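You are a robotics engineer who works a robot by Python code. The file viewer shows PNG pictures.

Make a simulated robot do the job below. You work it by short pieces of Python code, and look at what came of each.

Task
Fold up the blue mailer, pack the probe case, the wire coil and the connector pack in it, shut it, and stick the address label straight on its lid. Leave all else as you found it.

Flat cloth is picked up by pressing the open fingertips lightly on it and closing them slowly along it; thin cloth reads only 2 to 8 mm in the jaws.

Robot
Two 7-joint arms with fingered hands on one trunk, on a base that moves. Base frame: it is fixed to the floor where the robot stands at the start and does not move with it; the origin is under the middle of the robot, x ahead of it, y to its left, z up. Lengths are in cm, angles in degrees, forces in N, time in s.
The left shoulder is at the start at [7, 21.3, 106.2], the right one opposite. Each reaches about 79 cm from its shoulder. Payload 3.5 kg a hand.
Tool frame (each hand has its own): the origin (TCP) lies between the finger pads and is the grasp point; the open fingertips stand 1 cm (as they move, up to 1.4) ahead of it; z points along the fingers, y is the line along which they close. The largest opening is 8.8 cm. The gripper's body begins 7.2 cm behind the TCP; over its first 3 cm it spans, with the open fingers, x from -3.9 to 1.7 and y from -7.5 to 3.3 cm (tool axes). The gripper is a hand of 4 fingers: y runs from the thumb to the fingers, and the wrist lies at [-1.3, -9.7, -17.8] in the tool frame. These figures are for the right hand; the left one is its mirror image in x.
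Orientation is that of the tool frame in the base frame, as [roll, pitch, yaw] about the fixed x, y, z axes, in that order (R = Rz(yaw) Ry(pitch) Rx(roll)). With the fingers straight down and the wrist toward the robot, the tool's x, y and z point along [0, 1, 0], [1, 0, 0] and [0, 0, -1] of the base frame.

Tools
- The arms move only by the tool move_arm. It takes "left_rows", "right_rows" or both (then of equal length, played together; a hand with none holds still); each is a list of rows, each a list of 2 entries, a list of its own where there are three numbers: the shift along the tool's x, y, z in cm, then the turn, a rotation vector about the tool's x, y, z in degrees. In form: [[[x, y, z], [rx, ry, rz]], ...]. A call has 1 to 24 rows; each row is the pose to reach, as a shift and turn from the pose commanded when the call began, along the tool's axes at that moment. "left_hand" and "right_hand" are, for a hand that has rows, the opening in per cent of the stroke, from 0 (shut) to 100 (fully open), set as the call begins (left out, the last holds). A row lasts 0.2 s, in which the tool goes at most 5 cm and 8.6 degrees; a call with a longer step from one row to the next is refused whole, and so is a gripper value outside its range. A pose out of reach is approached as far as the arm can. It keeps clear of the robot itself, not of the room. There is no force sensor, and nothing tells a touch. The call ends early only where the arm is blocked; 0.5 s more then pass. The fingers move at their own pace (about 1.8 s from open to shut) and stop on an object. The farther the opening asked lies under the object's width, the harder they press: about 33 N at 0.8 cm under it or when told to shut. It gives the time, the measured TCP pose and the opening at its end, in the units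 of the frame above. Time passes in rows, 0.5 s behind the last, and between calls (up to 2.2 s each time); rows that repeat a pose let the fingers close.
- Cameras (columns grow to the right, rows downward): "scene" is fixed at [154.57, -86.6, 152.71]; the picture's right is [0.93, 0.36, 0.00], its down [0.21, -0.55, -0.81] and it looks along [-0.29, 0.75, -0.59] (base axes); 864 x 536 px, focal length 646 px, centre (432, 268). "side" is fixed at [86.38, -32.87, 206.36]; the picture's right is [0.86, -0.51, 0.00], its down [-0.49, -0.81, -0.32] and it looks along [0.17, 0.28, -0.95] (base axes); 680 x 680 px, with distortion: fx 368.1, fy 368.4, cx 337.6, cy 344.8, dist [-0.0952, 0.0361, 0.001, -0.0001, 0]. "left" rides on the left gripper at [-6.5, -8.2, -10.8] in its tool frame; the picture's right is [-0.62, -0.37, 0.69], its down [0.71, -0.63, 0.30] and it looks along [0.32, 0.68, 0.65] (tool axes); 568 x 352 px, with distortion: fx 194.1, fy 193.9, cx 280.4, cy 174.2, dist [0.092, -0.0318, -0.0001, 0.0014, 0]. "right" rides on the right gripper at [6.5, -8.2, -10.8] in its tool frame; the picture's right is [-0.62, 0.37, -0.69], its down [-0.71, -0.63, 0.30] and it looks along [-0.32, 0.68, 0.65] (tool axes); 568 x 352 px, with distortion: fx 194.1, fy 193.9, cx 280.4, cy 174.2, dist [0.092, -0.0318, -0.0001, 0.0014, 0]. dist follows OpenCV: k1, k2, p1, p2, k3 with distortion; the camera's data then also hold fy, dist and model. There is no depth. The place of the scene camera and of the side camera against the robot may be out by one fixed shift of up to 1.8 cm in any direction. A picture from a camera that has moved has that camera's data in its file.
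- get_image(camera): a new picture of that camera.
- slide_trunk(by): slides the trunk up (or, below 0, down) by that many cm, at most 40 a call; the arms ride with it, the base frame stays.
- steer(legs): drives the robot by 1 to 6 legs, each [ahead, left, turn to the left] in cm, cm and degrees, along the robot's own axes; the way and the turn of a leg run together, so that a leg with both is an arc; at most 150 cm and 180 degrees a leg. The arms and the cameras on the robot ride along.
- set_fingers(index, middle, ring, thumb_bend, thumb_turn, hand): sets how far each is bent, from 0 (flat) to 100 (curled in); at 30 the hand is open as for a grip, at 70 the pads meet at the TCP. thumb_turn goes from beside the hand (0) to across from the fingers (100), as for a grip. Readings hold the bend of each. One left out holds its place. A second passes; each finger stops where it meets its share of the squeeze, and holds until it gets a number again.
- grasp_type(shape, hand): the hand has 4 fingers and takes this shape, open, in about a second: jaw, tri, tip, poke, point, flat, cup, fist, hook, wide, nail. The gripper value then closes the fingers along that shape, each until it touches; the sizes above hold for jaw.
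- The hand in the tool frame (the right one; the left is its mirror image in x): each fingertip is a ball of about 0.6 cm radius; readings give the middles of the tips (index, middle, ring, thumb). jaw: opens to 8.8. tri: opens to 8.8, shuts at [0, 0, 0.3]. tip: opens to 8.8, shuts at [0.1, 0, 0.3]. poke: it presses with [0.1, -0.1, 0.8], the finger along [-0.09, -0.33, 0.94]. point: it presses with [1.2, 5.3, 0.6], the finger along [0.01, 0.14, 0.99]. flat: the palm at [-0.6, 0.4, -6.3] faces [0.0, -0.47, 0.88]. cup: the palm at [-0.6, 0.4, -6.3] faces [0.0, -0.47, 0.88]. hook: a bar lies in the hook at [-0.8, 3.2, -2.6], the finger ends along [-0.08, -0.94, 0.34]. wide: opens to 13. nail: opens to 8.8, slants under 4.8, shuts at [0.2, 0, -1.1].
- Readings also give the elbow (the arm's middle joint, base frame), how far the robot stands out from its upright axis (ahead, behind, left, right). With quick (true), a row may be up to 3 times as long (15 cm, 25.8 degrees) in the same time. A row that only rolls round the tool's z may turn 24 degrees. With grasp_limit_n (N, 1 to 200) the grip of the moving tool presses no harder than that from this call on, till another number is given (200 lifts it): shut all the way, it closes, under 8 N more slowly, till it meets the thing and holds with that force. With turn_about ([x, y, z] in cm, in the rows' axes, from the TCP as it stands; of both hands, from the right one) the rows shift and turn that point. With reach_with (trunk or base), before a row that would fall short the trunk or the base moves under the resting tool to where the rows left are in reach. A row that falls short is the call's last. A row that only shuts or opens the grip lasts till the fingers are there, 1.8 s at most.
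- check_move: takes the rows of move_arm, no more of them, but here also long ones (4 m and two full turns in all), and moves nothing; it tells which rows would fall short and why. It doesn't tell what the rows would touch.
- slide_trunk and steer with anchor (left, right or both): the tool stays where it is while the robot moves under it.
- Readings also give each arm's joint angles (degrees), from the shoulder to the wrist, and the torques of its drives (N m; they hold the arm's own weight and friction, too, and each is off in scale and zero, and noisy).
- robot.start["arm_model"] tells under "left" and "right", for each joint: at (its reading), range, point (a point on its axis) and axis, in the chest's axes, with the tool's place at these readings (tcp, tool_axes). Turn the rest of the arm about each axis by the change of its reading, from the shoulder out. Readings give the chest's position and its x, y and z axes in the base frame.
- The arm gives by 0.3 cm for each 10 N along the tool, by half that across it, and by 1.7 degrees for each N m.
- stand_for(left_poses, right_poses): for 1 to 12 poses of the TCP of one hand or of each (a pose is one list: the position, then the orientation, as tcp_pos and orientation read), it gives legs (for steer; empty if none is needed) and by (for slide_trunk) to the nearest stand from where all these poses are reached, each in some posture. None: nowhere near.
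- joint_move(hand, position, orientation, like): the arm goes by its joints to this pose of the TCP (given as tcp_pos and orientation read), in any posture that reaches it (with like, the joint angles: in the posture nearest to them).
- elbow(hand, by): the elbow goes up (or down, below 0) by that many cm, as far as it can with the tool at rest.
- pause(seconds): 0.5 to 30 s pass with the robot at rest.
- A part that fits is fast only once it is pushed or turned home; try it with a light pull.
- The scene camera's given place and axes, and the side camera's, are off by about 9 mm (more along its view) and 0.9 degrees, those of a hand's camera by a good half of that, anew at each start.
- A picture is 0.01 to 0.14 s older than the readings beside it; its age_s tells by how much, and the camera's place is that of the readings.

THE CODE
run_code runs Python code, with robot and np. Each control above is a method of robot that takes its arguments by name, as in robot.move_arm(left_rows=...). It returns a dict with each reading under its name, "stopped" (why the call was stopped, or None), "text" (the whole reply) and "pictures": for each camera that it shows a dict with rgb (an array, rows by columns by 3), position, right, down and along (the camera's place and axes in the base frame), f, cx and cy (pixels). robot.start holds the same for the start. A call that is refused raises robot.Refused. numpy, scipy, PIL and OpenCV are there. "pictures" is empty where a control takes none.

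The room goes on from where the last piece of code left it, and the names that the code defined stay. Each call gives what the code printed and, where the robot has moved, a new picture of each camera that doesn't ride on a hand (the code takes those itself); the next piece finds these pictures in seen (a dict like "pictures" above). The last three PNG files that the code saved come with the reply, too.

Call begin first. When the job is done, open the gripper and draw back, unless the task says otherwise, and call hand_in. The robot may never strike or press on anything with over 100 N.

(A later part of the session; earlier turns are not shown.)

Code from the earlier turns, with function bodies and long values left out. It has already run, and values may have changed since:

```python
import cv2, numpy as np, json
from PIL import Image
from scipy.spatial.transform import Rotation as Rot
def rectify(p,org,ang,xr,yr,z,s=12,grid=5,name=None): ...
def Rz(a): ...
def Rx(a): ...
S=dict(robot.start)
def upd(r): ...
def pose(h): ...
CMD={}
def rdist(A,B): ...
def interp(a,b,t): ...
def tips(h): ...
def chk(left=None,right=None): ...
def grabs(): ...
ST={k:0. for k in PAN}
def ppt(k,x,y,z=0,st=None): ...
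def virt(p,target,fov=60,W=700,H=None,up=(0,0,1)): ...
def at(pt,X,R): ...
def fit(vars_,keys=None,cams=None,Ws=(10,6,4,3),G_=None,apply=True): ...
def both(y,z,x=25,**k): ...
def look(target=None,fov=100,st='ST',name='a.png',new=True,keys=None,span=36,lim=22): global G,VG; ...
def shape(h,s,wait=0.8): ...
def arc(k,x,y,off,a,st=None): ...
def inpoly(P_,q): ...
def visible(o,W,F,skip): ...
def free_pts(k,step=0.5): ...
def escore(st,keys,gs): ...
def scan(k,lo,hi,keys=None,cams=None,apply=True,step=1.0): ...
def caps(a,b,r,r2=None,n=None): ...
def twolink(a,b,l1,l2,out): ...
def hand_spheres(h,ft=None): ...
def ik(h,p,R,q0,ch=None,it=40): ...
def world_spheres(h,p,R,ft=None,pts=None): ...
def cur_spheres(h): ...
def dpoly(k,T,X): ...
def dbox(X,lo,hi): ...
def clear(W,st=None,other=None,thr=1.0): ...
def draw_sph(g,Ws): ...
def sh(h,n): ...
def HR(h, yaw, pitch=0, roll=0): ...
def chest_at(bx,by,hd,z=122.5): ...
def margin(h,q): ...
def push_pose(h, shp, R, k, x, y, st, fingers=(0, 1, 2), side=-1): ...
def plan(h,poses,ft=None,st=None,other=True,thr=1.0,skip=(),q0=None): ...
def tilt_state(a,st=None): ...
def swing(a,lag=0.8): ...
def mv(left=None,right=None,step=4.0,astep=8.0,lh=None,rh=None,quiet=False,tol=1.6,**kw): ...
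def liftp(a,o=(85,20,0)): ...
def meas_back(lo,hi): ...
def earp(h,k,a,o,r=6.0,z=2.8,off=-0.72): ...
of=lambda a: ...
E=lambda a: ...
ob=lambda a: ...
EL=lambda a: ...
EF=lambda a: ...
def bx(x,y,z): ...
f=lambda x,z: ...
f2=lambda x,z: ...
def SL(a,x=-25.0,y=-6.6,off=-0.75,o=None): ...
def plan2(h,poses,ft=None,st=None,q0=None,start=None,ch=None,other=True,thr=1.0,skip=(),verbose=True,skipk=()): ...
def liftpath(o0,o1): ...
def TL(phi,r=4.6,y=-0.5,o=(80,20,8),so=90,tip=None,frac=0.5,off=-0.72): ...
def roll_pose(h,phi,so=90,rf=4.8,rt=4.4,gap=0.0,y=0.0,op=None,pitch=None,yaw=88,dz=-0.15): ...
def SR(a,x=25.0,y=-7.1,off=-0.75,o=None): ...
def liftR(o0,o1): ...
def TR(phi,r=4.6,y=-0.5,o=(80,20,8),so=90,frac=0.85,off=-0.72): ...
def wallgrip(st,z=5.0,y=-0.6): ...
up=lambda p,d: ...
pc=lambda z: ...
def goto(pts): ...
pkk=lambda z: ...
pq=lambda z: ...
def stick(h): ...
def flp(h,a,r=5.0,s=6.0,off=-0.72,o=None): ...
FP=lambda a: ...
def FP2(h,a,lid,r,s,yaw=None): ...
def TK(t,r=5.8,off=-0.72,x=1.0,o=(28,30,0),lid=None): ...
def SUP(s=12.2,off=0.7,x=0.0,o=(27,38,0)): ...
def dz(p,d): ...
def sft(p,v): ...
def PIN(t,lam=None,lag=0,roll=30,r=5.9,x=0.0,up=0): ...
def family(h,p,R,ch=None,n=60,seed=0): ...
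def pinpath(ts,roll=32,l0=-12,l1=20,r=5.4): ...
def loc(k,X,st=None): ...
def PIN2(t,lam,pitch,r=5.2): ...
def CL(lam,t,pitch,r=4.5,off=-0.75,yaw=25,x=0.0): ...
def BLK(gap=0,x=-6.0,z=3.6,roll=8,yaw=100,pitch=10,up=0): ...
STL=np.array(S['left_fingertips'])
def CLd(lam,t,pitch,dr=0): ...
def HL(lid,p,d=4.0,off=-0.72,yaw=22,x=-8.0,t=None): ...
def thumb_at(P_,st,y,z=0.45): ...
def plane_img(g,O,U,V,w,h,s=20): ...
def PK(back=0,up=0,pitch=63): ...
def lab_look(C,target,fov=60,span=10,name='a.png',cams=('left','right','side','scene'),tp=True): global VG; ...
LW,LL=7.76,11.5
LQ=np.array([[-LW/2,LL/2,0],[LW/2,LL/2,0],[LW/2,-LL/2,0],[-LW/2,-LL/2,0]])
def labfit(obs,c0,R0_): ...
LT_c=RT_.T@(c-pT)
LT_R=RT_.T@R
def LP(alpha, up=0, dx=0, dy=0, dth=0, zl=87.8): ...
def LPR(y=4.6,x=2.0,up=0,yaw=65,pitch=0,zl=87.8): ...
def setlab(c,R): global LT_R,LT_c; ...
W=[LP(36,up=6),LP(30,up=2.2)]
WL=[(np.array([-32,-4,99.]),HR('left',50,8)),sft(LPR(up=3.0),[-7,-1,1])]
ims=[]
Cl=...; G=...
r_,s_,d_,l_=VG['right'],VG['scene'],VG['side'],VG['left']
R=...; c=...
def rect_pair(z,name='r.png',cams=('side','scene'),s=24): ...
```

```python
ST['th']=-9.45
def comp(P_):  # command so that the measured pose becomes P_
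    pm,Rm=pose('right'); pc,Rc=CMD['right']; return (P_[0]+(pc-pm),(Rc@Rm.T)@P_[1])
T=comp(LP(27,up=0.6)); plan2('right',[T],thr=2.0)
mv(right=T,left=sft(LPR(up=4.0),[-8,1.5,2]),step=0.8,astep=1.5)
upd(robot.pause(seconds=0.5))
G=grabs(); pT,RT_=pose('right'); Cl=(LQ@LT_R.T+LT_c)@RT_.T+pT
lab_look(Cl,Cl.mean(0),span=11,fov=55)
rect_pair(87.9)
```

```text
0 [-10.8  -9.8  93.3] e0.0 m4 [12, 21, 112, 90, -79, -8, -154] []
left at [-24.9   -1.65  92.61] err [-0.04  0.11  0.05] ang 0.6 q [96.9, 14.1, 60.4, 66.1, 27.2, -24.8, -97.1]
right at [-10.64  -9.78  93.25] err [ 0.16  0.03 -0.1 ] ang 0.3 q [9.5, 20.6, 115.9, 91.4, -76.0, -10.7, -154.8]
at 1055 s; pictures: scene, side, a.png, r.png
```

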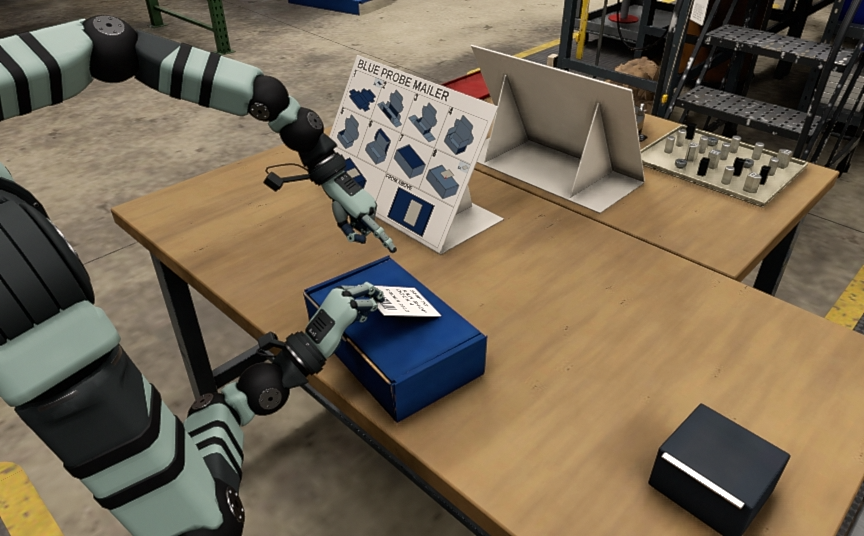

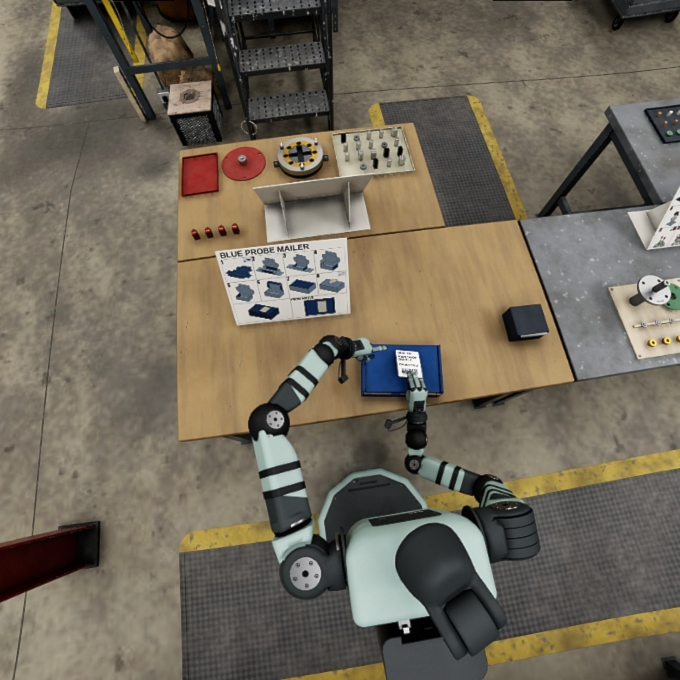

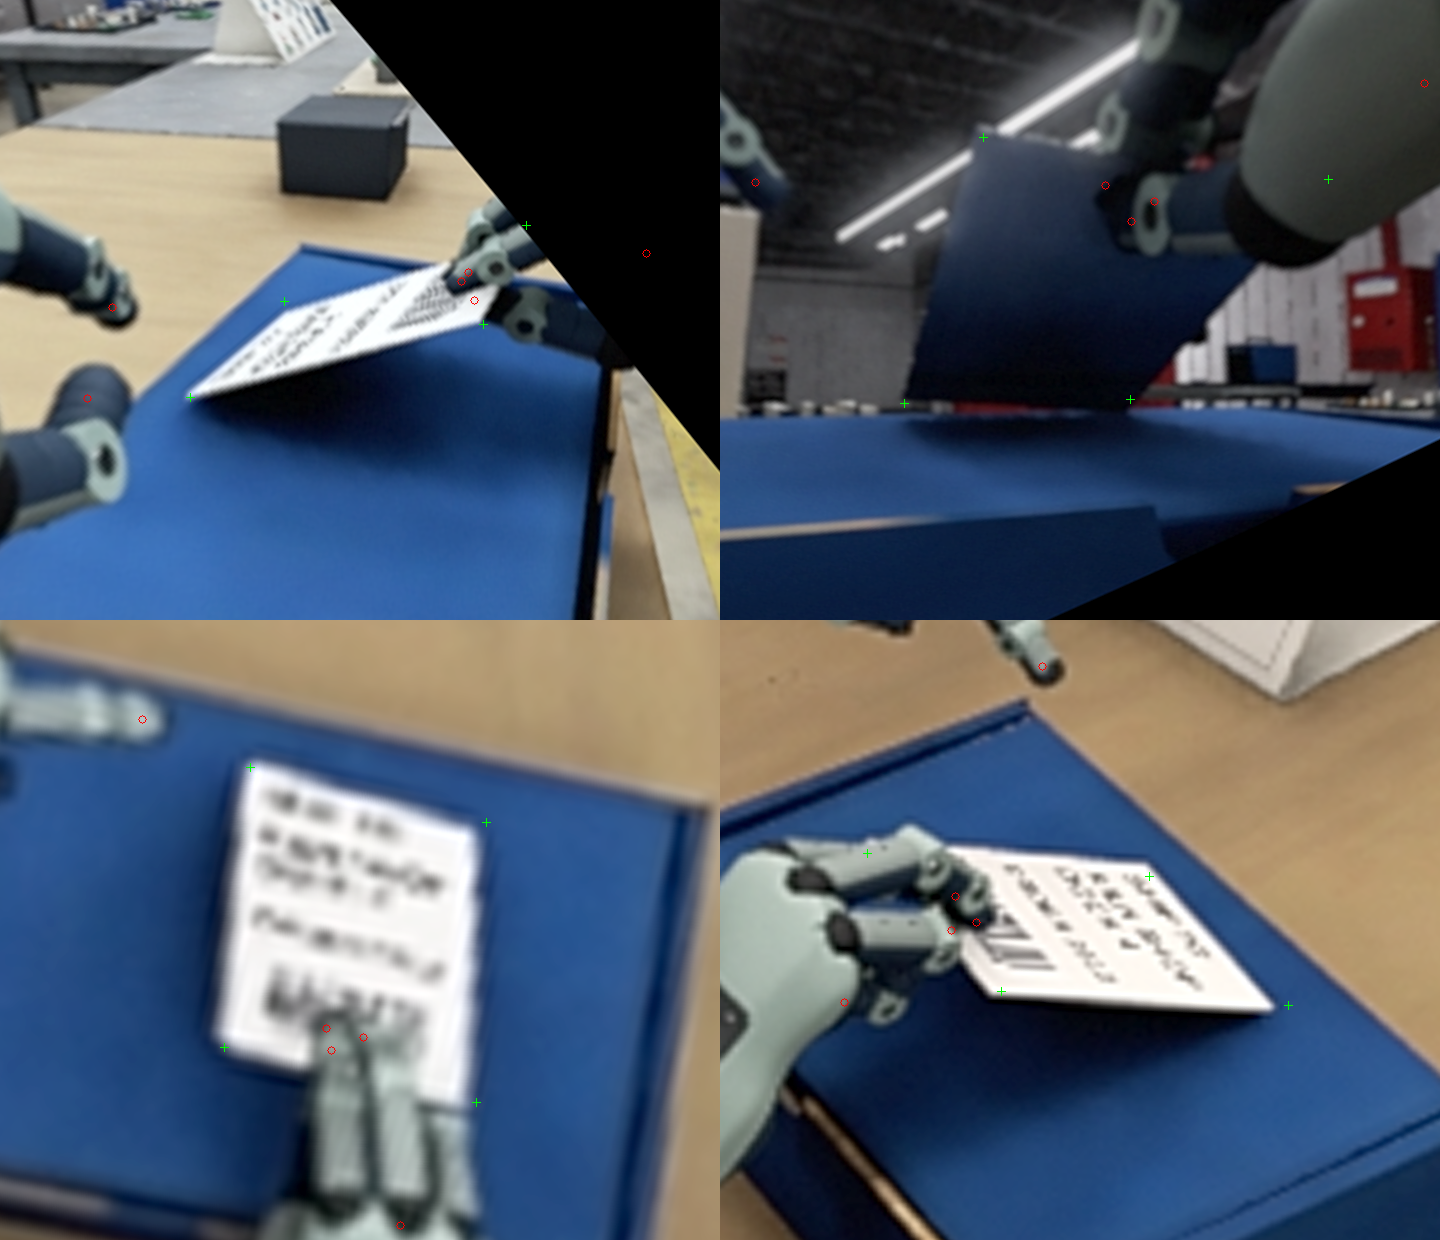

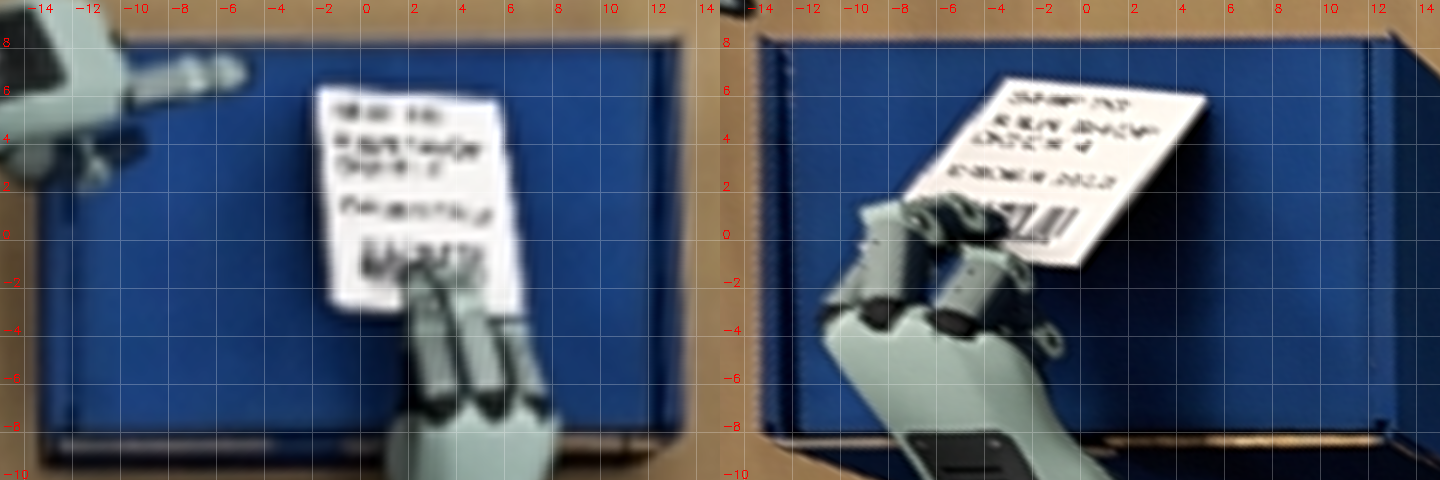

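```python
r_,s_,d_,l_=VG['right'],VG['scene'],VG['side'],VG['left']
c,R=labfit([(l_,0,187,397,1),(l_,1,283,310,1),(l_,3,478,322,1),(r_,3,256,127,1),(r_,0,187,402,1),(r_,1,408,412,.7),(s_,0,428,243,1),(s_,1,556,391,1),(s_,2,271,376,1),(d_,0,247,140,.6),(d_,1,481,209,.6),(d_,3,214,425,.6),(d_,2,466,489,.6)],Cl.mean(0),Rz(-9)@Rx(-27))
setlab(c,R)
def labrep(c,R):
    ax=R[:,1]; print('long-axis yaw vs box %.1f'%(np.degrees(np.arctan2(-ax[0],ax[1]))-ST['th']),'tilt %.1f'%np.degrees(np.arcsin(-ax[2])),'edge slope %.1f'%np.degrees(np.arcsin(R[2,0])))
    print('box coords',loc('bottom',LQ@R.T+c).round(2).tolist())
labrep(c,R)
```

```text
res [-1.2 -1.8  4.3 -0.7  1.8 -0.7 -2.7  0.6 -7.3 -4.2  0.2 -3.1  0.3  7.   3.   1.5  1.2  1.4 -0.   1.6 -1.8  0.   3.7 -1.5  0.4  0. ]
c [-9.54 -5.73 91.  ] rpy [-26.9   3.2 -11.7] tips in label [[-0.3, -4.42, -0.52], [-0.77, -4.44, 0.37], [0.41, -4.29, 0.27]]
long-axis yaw vs box -0.7 tilt 26.8 edge slope -3.2
box coords [[-1.96, 6.1, 8.22], [5.78, 5.79, 7.79], [5.66, -4.47, 12.98], [-2.08, -4.17, 13.41]]
at 1055 s; pictures: none, as the robot has not moved
```

```python
def rot_about(P_,X,Rm): return (X+Rm@(P_[0]-X),Rm@P_[1])
E=c+R@np.array([0,LL/2,0])
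T=sft(rot_about(CMD['right'],E,Rz(0.7)),[0.08,-0.05,-0.62])
mv(right=[interp(CMD['right'],T,0.33),interp(CMD['right'],T,0.66),T],step=0.3,astep=1.5)
upd(robot.pause(seconds=0.5))
G=grabs(); pT,RT_=pose('right'); Cl=(LQ@LT_R.T+LT_c)@RT_.T+pT
lab_look(Cl,Cl.mean(0),span=11,fov=55)
rect_pair(87.9)
```

```text
right at [-10.37  -9.83  92.63] err [ 0.24  0.05 -0.1 ] ang 0.2 q [9.3, 21.0, 115.9, 90.1, -75.8, -11.4, -152.8]
at 1057 s; pictures: scene, side, a.png, r.png
```

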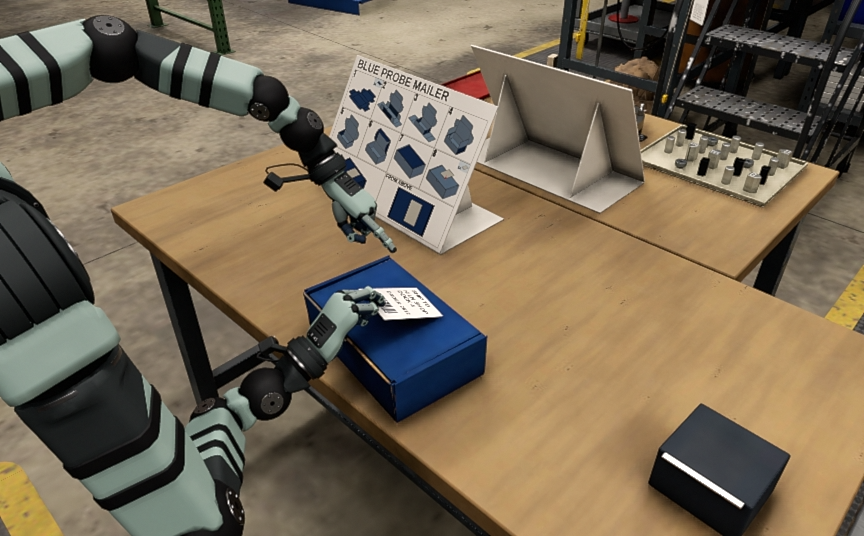

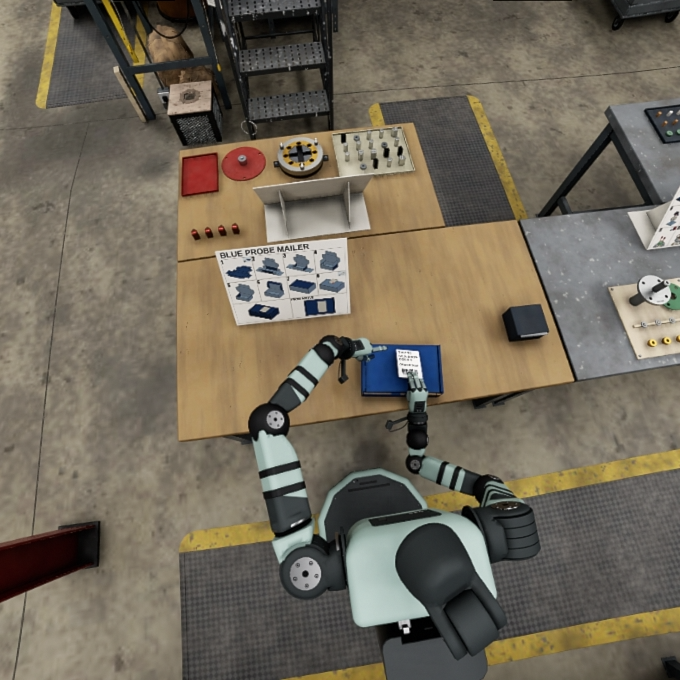

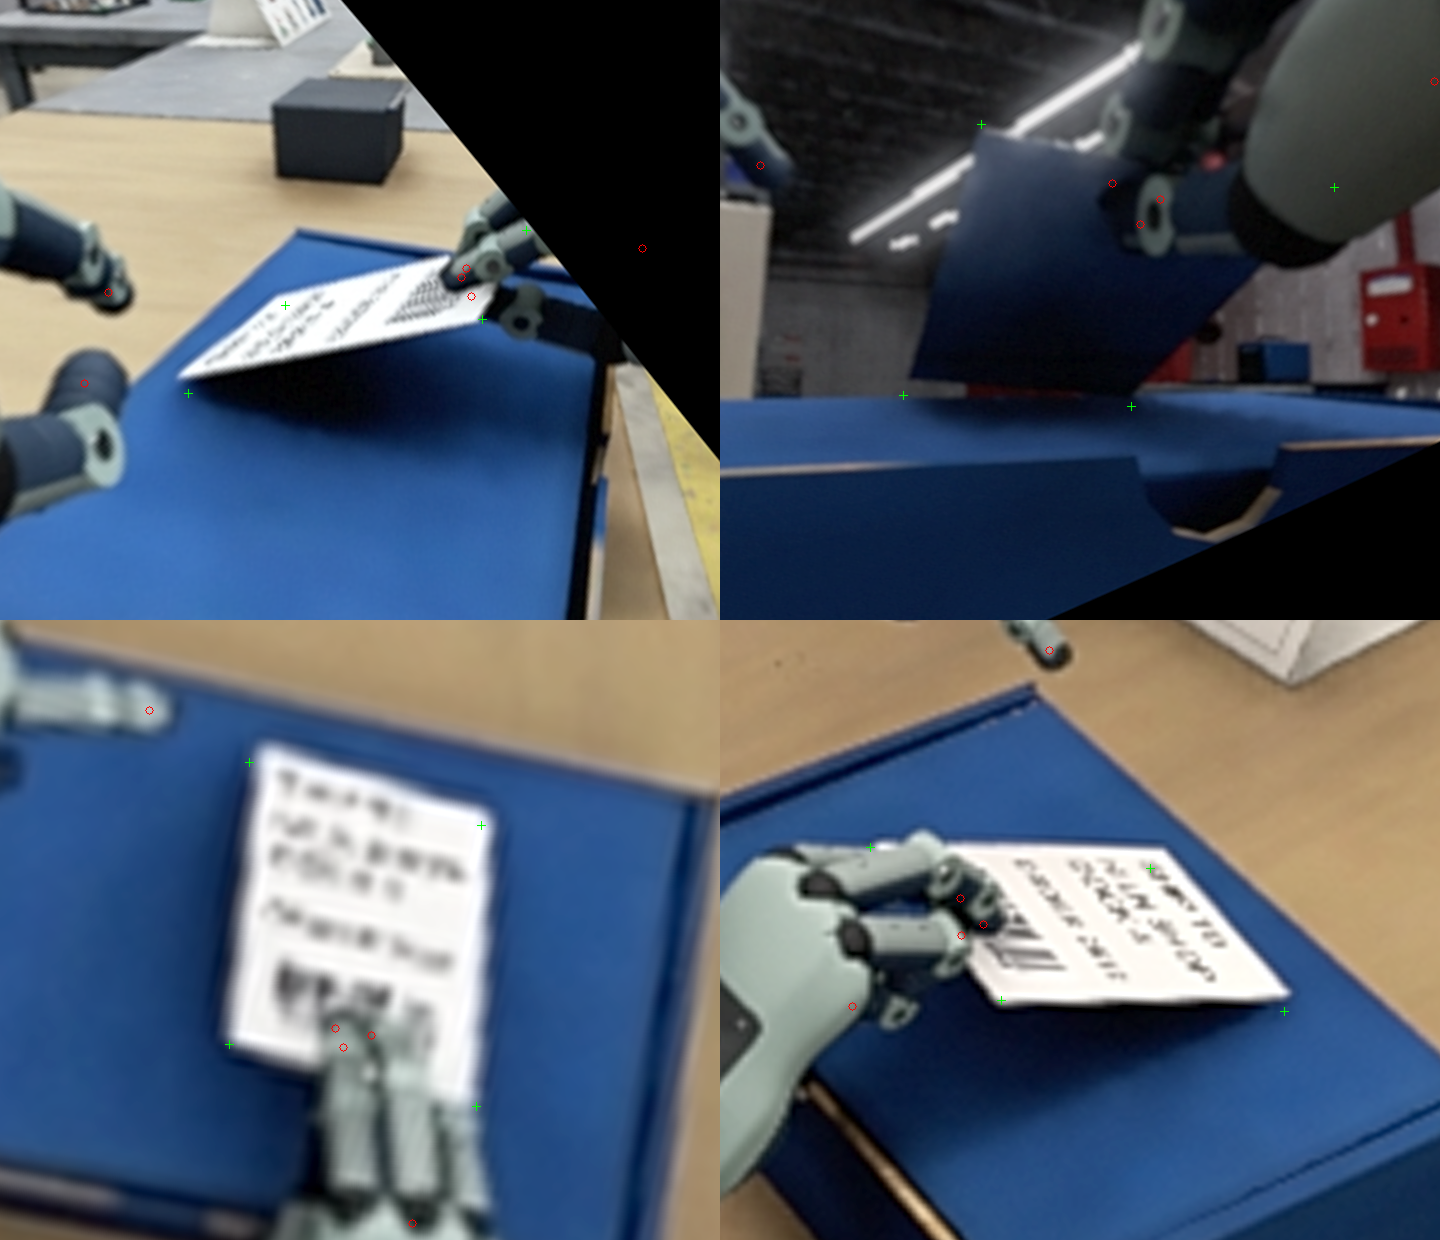

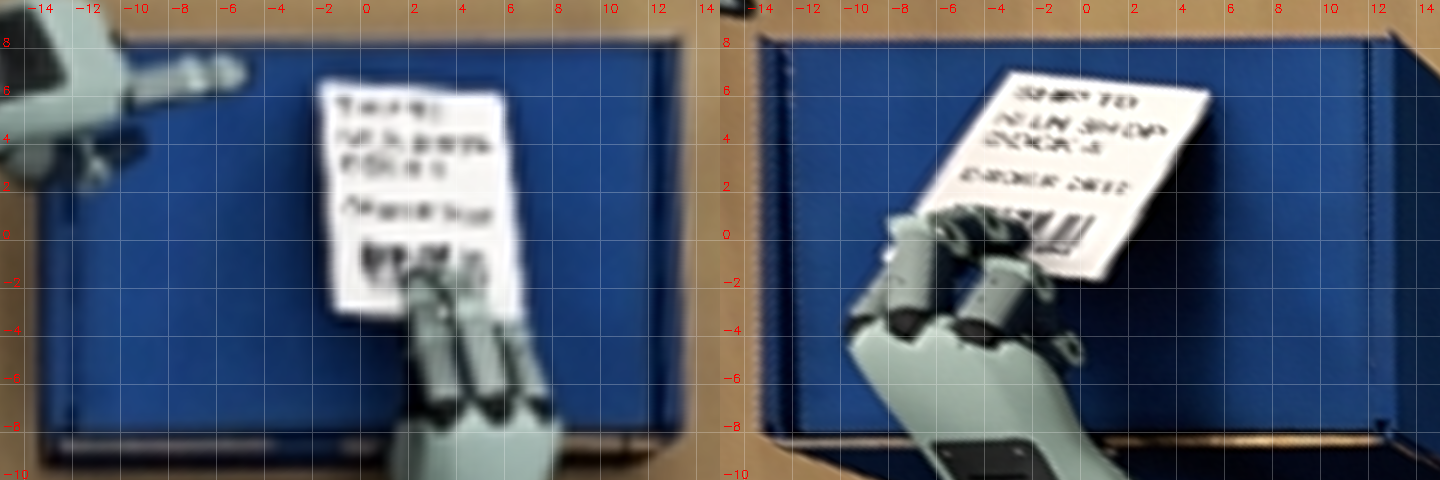

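```python
r_,s_,d_,l_=VG['right'],VG['scene'],VG['side'],VG['left']
c,R=labfit([(l_,0,177,378,1),(l_,1,277,295,1),(l_,3,478,320,1),(r_,3,258,128,1),(r_,0,193,376,1),(r_,1,415,393,.7),(s_,0,444,227,1),(s_,1,572,374,1),(s_,2,282,385,1),(d_,0,255,122,.6),(d_,1,495,191,.6),(d_,3,222,423,.6),(d_,2,473,490,.6)],Cl.mean(0),Rz(-9)@Rx(-27))
setlab(c,R); labrep(c,R)
zc=(LQ@R.T+c)[1,2]
T=comp(LP(24,up=0.0,zl=zc-0.1)); print(T[0]-CMD['right'][0],rdist(T[1],CMD['right'][1]))
plan2('right',[T],thr=2.0)
```

```text
res [ 0.4 -3.7  2.1 -2.6 -0.2  0.3  0.2  0.9 -7.1 -0.9 -3.1 -1.3 -0.6  3.5  2.6  2.9 -2.5 -0.6  2.8  1.7 -2.8  0.7  3.9 -1.4  0.2 -1.5]
c [-9.42 -5.66 90.73] rpy [-23.1   4.3 -11.6] tips in label [[-0.18, -4.43, -0.55], [-0.76, -4.51, 0.36], [0.42, -4.36, 0.27]]
long-axis yaw vs box -0.4 tilt 23.1 edge slope -4.3
box coords [[-1.87, 6.34, 8.36], [5.86, 6.04, 7.79], [5.8, -4.54, 12.29], [-1.94, -4.24, 12.87]]
[ 0.01 -0.29 -0.19] 4.886953947868183
0 [-10.6 -10.2  92.5] e0.0 m10 [10, 24, 114, 93, -73, -10, -156] [(1.5, 'thumb', 'front')]
at 1057 s; pictures: none, as the robot has not moved
```

```python
mv(right=[sft(CMD['right'],[0,0,0.5]),sft(T,[0,0,0.55]),sft(T,[0,0,0.25]),sft(T,[0,0,-0.05])],step=0.3,astep=1.5)
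upd(robot.pause(seconds=0.5))
G=grabs(); pT,RT_=pose('right'); Cl=(LQ@LT_R.T+LT_c)@RT_.T+pT
lab_look(Cl,Cl.mean(0),span=11,fov=55)
rect_pair(88.0)
```

```text
right at [-10.42 -10.22  92.37] err [ 0.17 -0.05 -0.12] ang 0.3 q [9.8, 24.9, 113.6, 93.2, -74.1, -9.4, -156.2]
at 1059 s; pictures: scene, side, a.png, r.png
```

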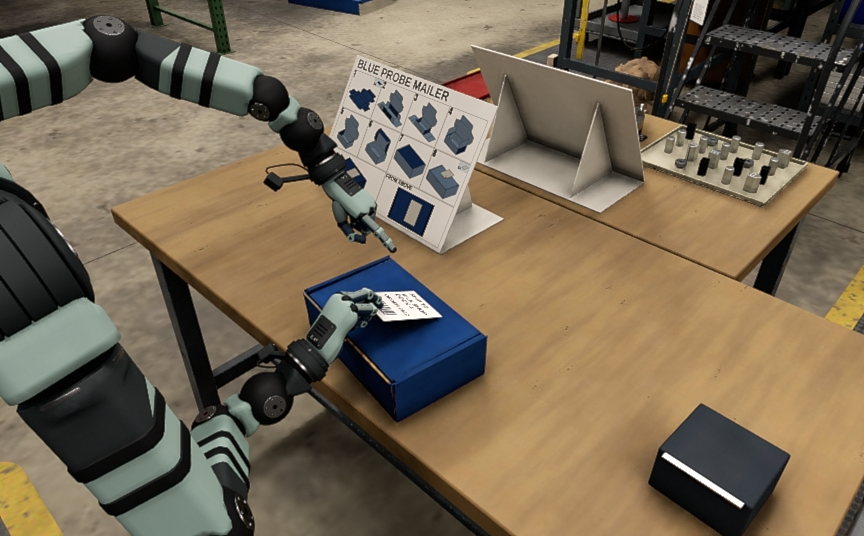

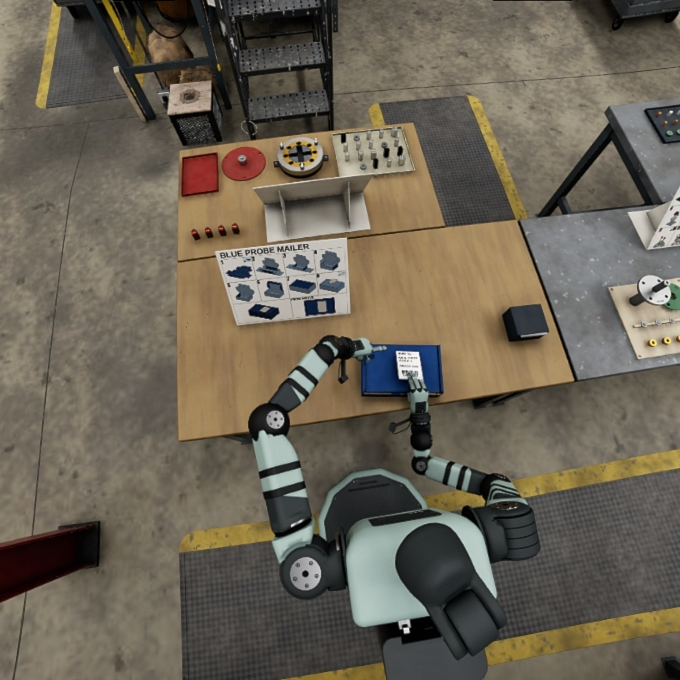

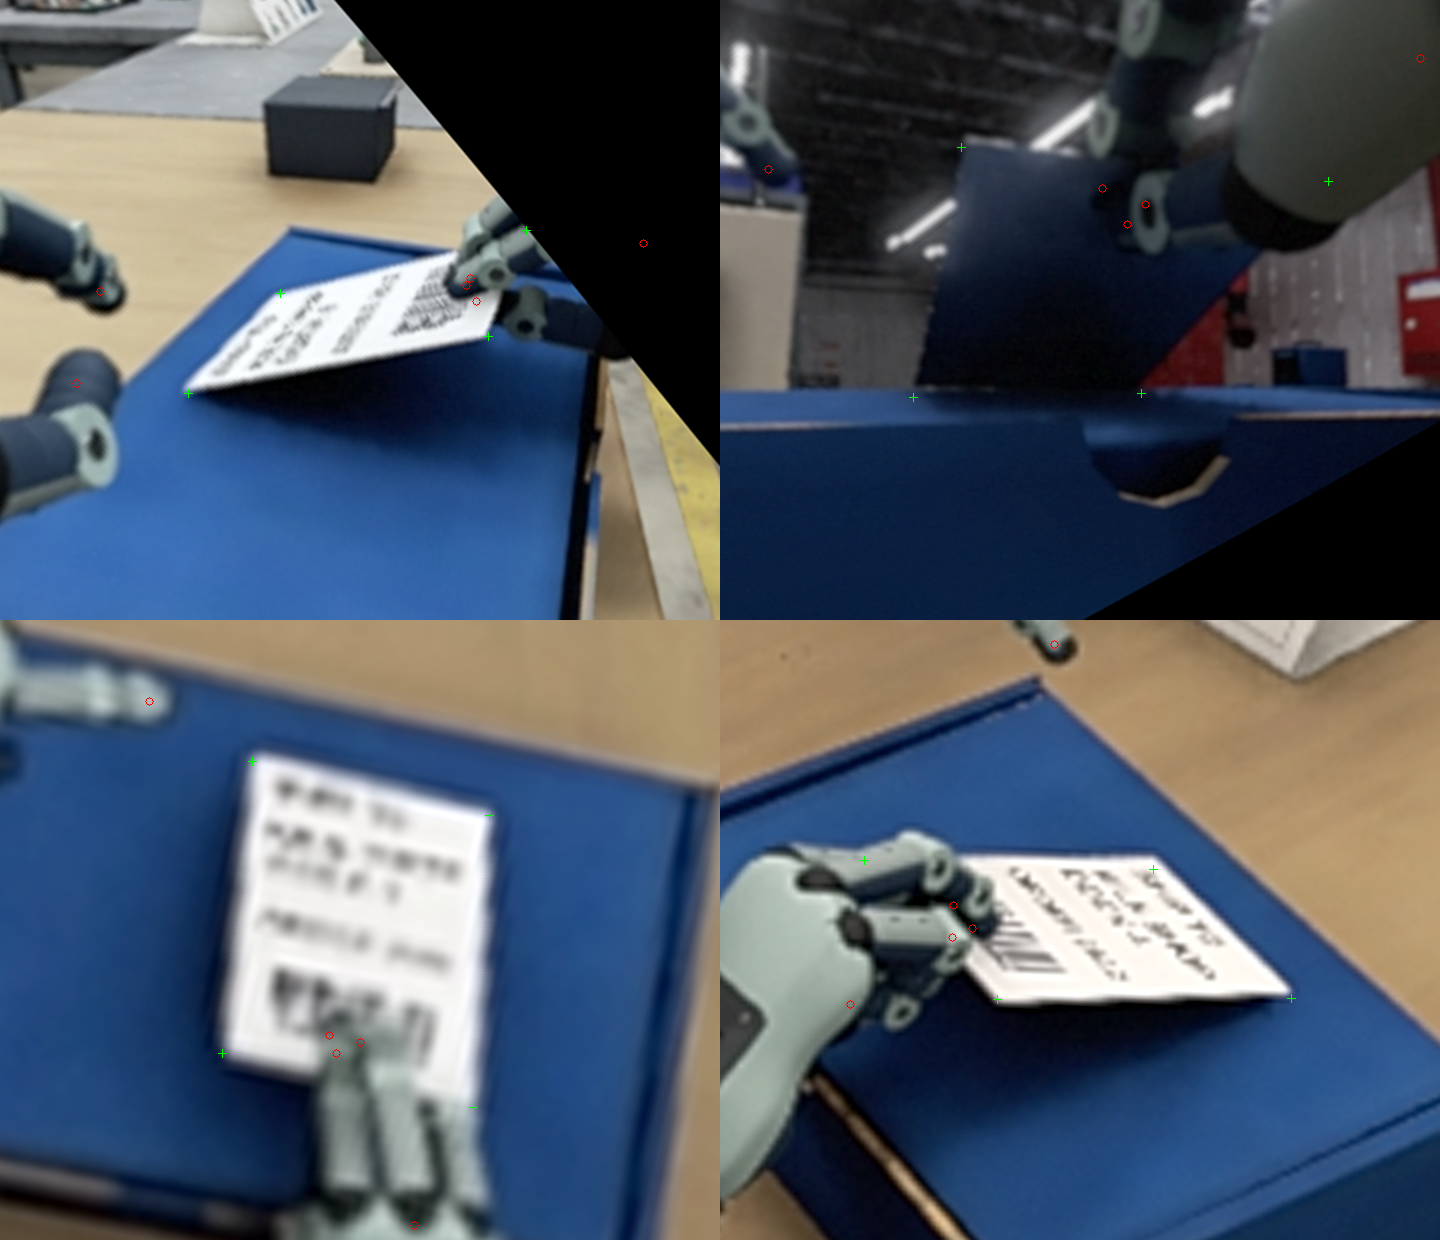

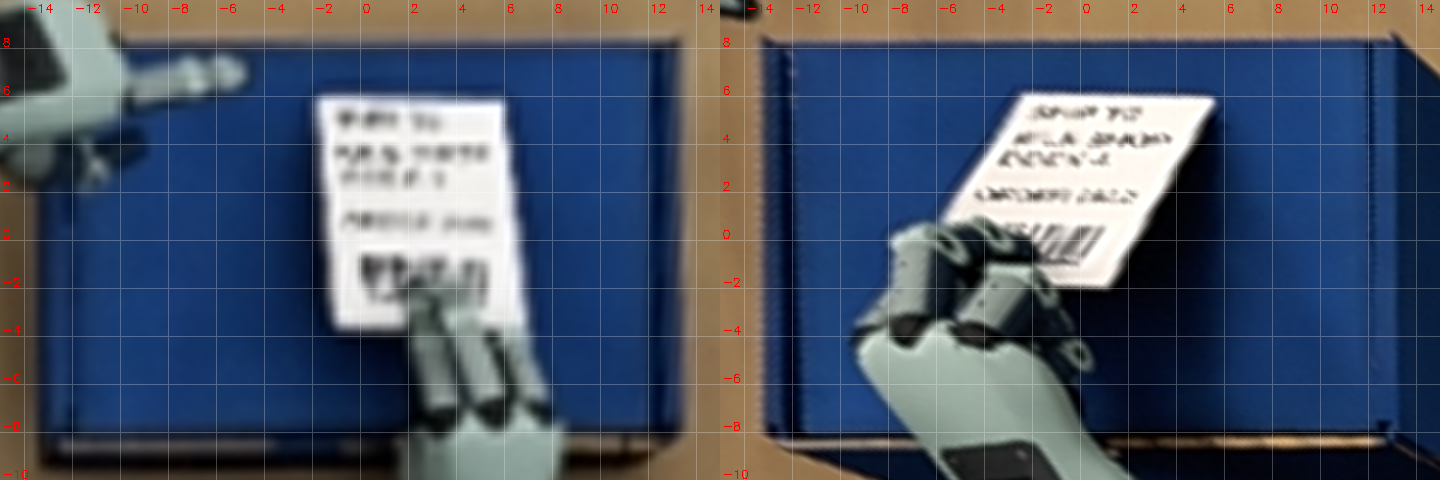

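```python
def LPZ(x,y,z,yaw=65,pitch=-10):
    X=ppt('bottom',x,y,0); X[2]=z
    return at(STL[0],X,Rz(ST['th'])@HR('left',yaw,pitch))
WL=[LPZ(-1,5.2,93),LPZ(2,5.0,91),LPZ(2,5.0,89.6)]
plan2('left',WL,thr=1.5)
mv(left=WL,step=1.5,astep=4)
print(loc('bottom',tips('left'))[0],tips('left')[0])
e=tips('left')[0]-(WL[-1][0]+WL[-1][1]@STL[0]); e[2]=0
mv(left=sft(LPZ(2,5.0,89.15),-e),step=0.25)
print(loc('bottom',tips('left'))[0],tips('left')[0])
G=grabs(); lab_look(Cl,Cl.mean(0),span=11,fov=55)
```

```text
0 [-19.9  -2.2  92.5] e0.0 m20 [98, -2, 57, 52, 36, -29, -92] []
1 [-17.   -2.9  90.5] e0.0 m15 [94, -8, 56, 47, 35, -29, -91] []
2 [-17.   -2.9  89.1] e0.0 m14 [93, -8, 55, 45, 34, -29, -92] [(1.1, 'index', 'lid')]
left at [-17.02  -2.72  89.34] err [-0.01  0.21  0.29] ang 0.7 q [99.6, -13.2, 28.7, 49.9, 4.2, -34.6, -63.1]
[1.91 5.19 9.6 ] [-8.76 -1.42 90.  ]
left at [-16.97  -2.72  88.77] err [-0.02  0.41  0.17] ang 0.7 q [98.9, -13.3, 28.6, 49.6, 4.2, -34.2, -63.2]
[1.96 5.2  9.03] [-8.72 -1.42 89.43]
at 1062 s; pictures: scene, side, a.png
```

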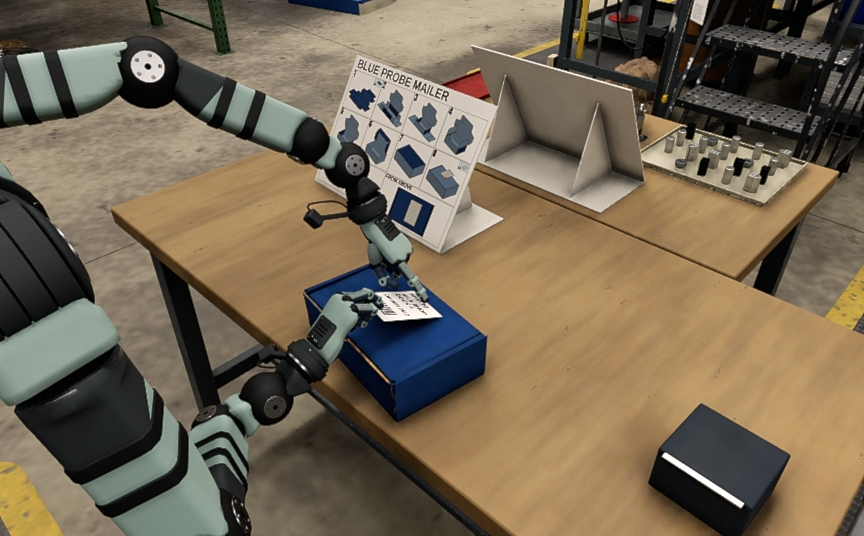

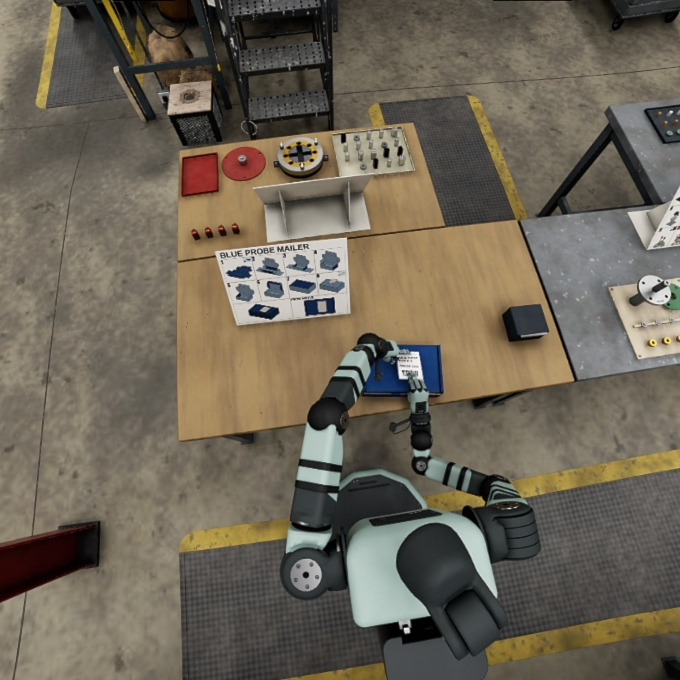

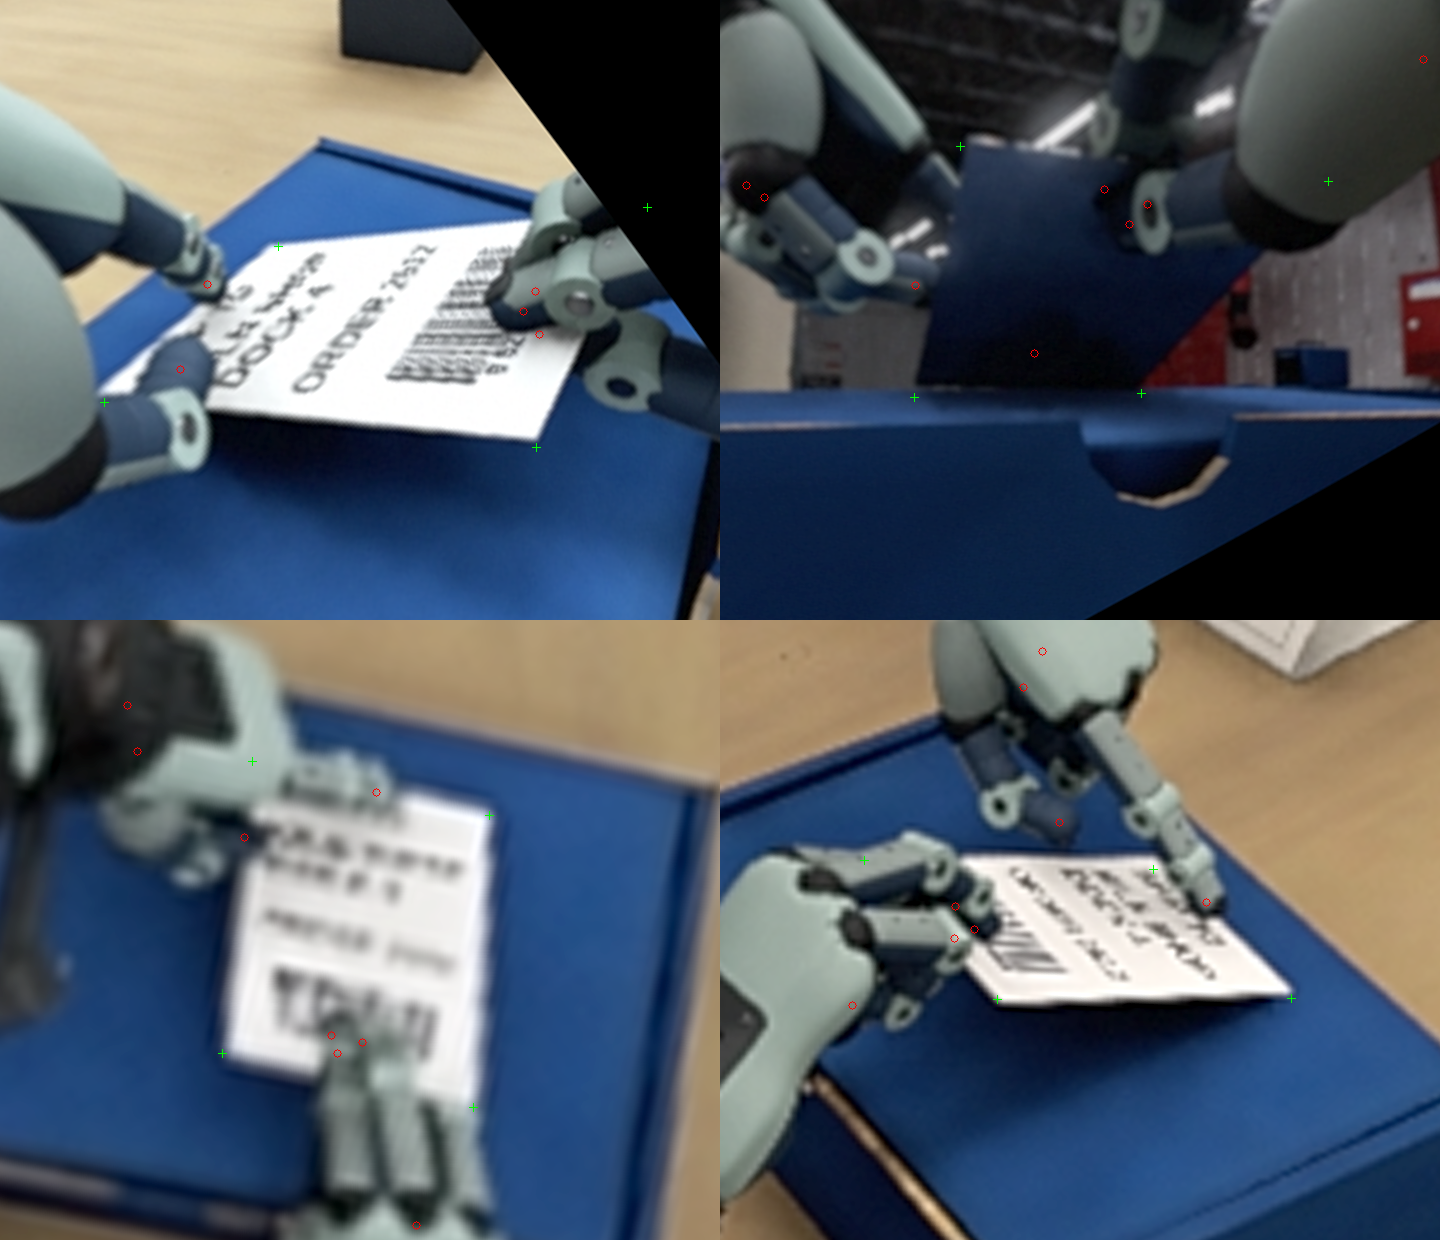

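```python
mv(left=[sft(CMD['left'],[0,-0.3,0.0]),sft(CMD['left'],[0,-0.3,-0.25]),sft(CMD['left'],[0,-0.3,-0.5])],step=0.3)
print(loc('bottom',tips('left'))[0],tips('left')[0],S['left_joint torques'])
G=grabs(); lab_look(Cl,Cl.mean(0),span=11,fov=55)
```

```text
left at [-16.95  -3.05  88.21] err [0.01 0.38 0.11] ang 0.7 q [98.6, -13.3, 28.6, 50.2, 4.0, -33.4, -63.2]
[2.04 4.87 8.5 ] [-8.69 -1.76 88.9 ] [14.28, 1.19, 2.67, -3.34, -0.51, -0.17, -0.08]
at 1063 s; pictures: scene, side, a.png
```

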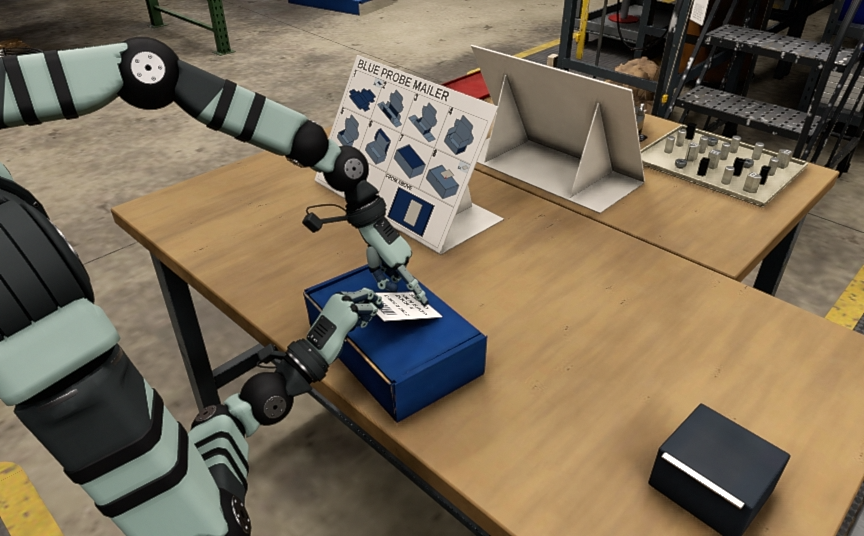

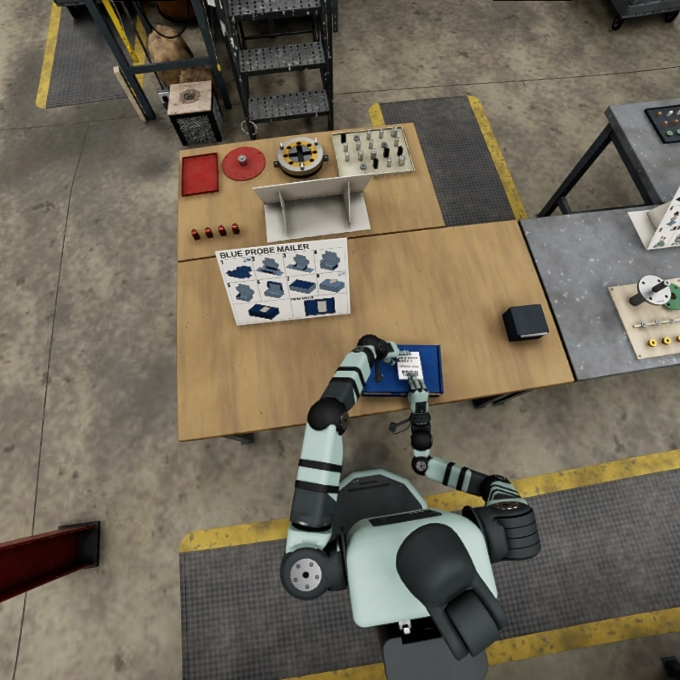

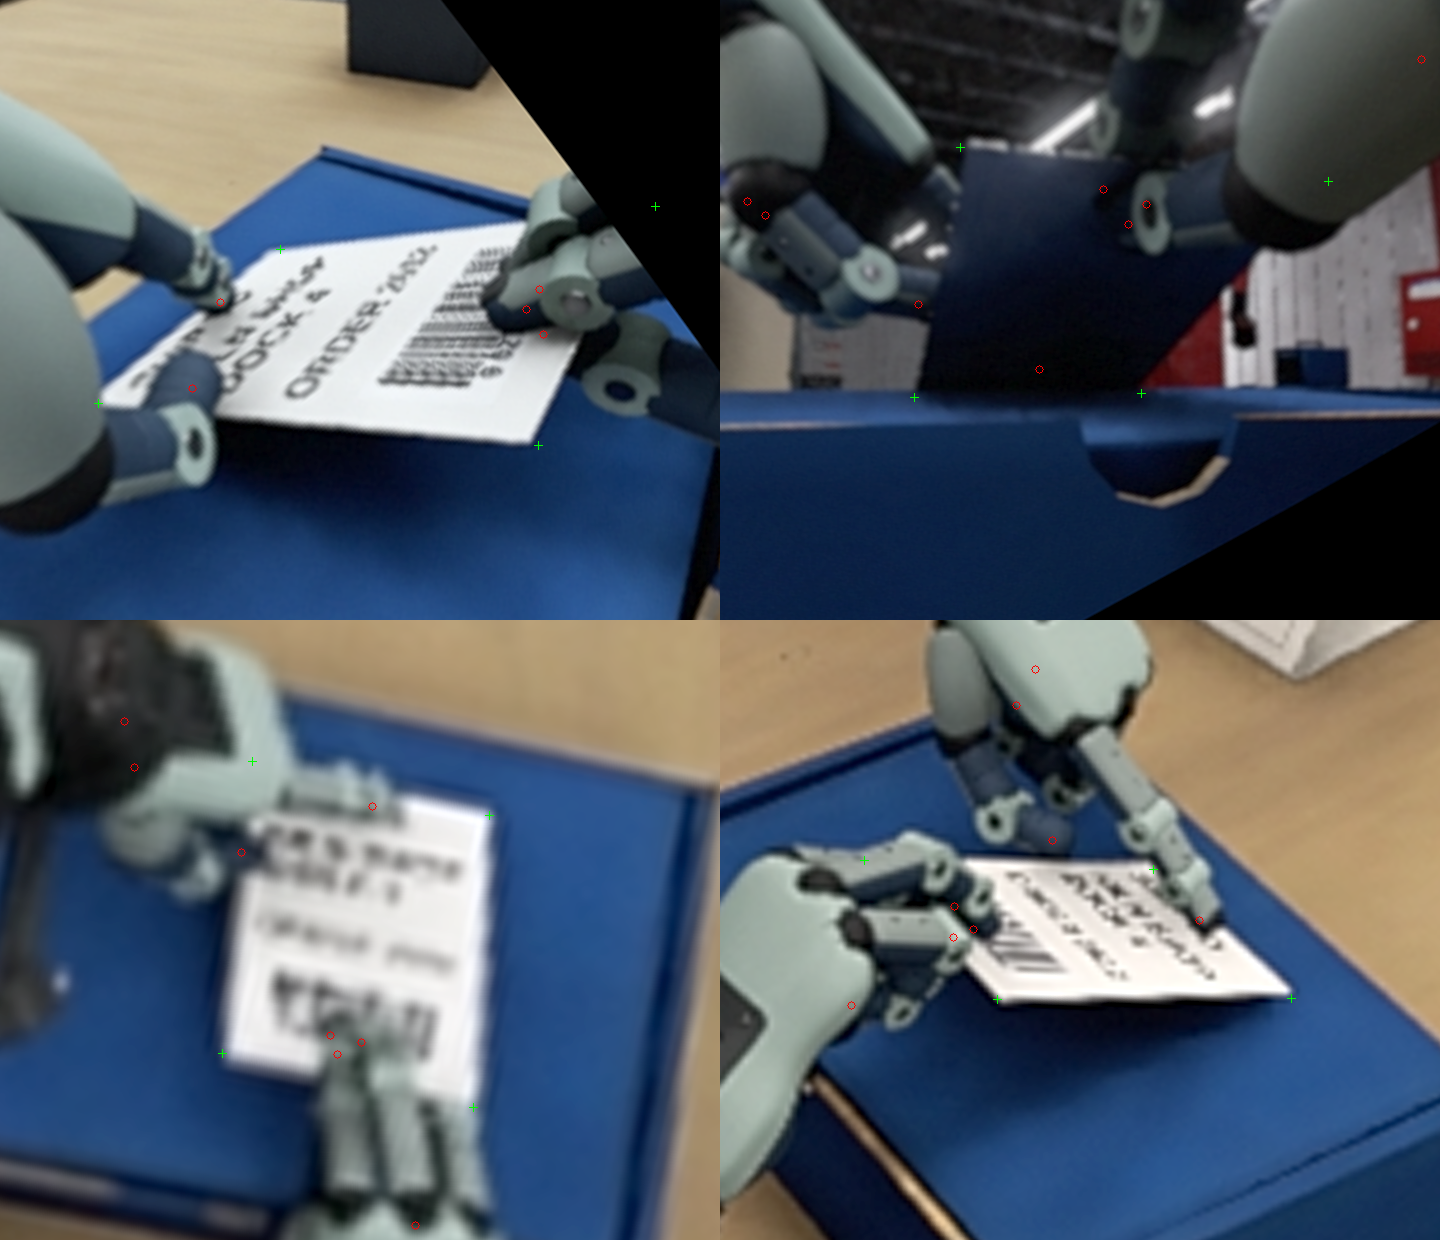

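```python
upd(robot.set_fingers(index=58,middle=58,hand='right')); print(S['right_bend'],S['right_fingertips'])
upd(robot.pause(seconds=0.5))
G=grabs(); lab_look(Cl,Cl.mean(0),span=11,fov=55); rect_pair(88.0)
print(tips('right'),loc('bottom',tips('right')))
```

```text
[56.0, 57.0, 100.0, 68.0, 100.0] [[0.54, 1.83, 0.59], [-0.28, 1.86, 0.44], [-2.09, -0.39, -5.45], [-0.12, -0.58, 0.18]]
[[-10.65  -9.04  94.06]
 [ -9.82  -9.17  94.06]
 [ -8.42 -15.55  93.51]
 [-10.22 -10.12  91.8 ]] [[ 1.3  -2.63 13.66]
 [ 2.14 -2.63 13.66]
 [ 4.57 -8.69 13.11]
 [ 1.9  -3.63 11.4 ]]
at 1066 s; pictures: scene, side, a.png, r.png
```

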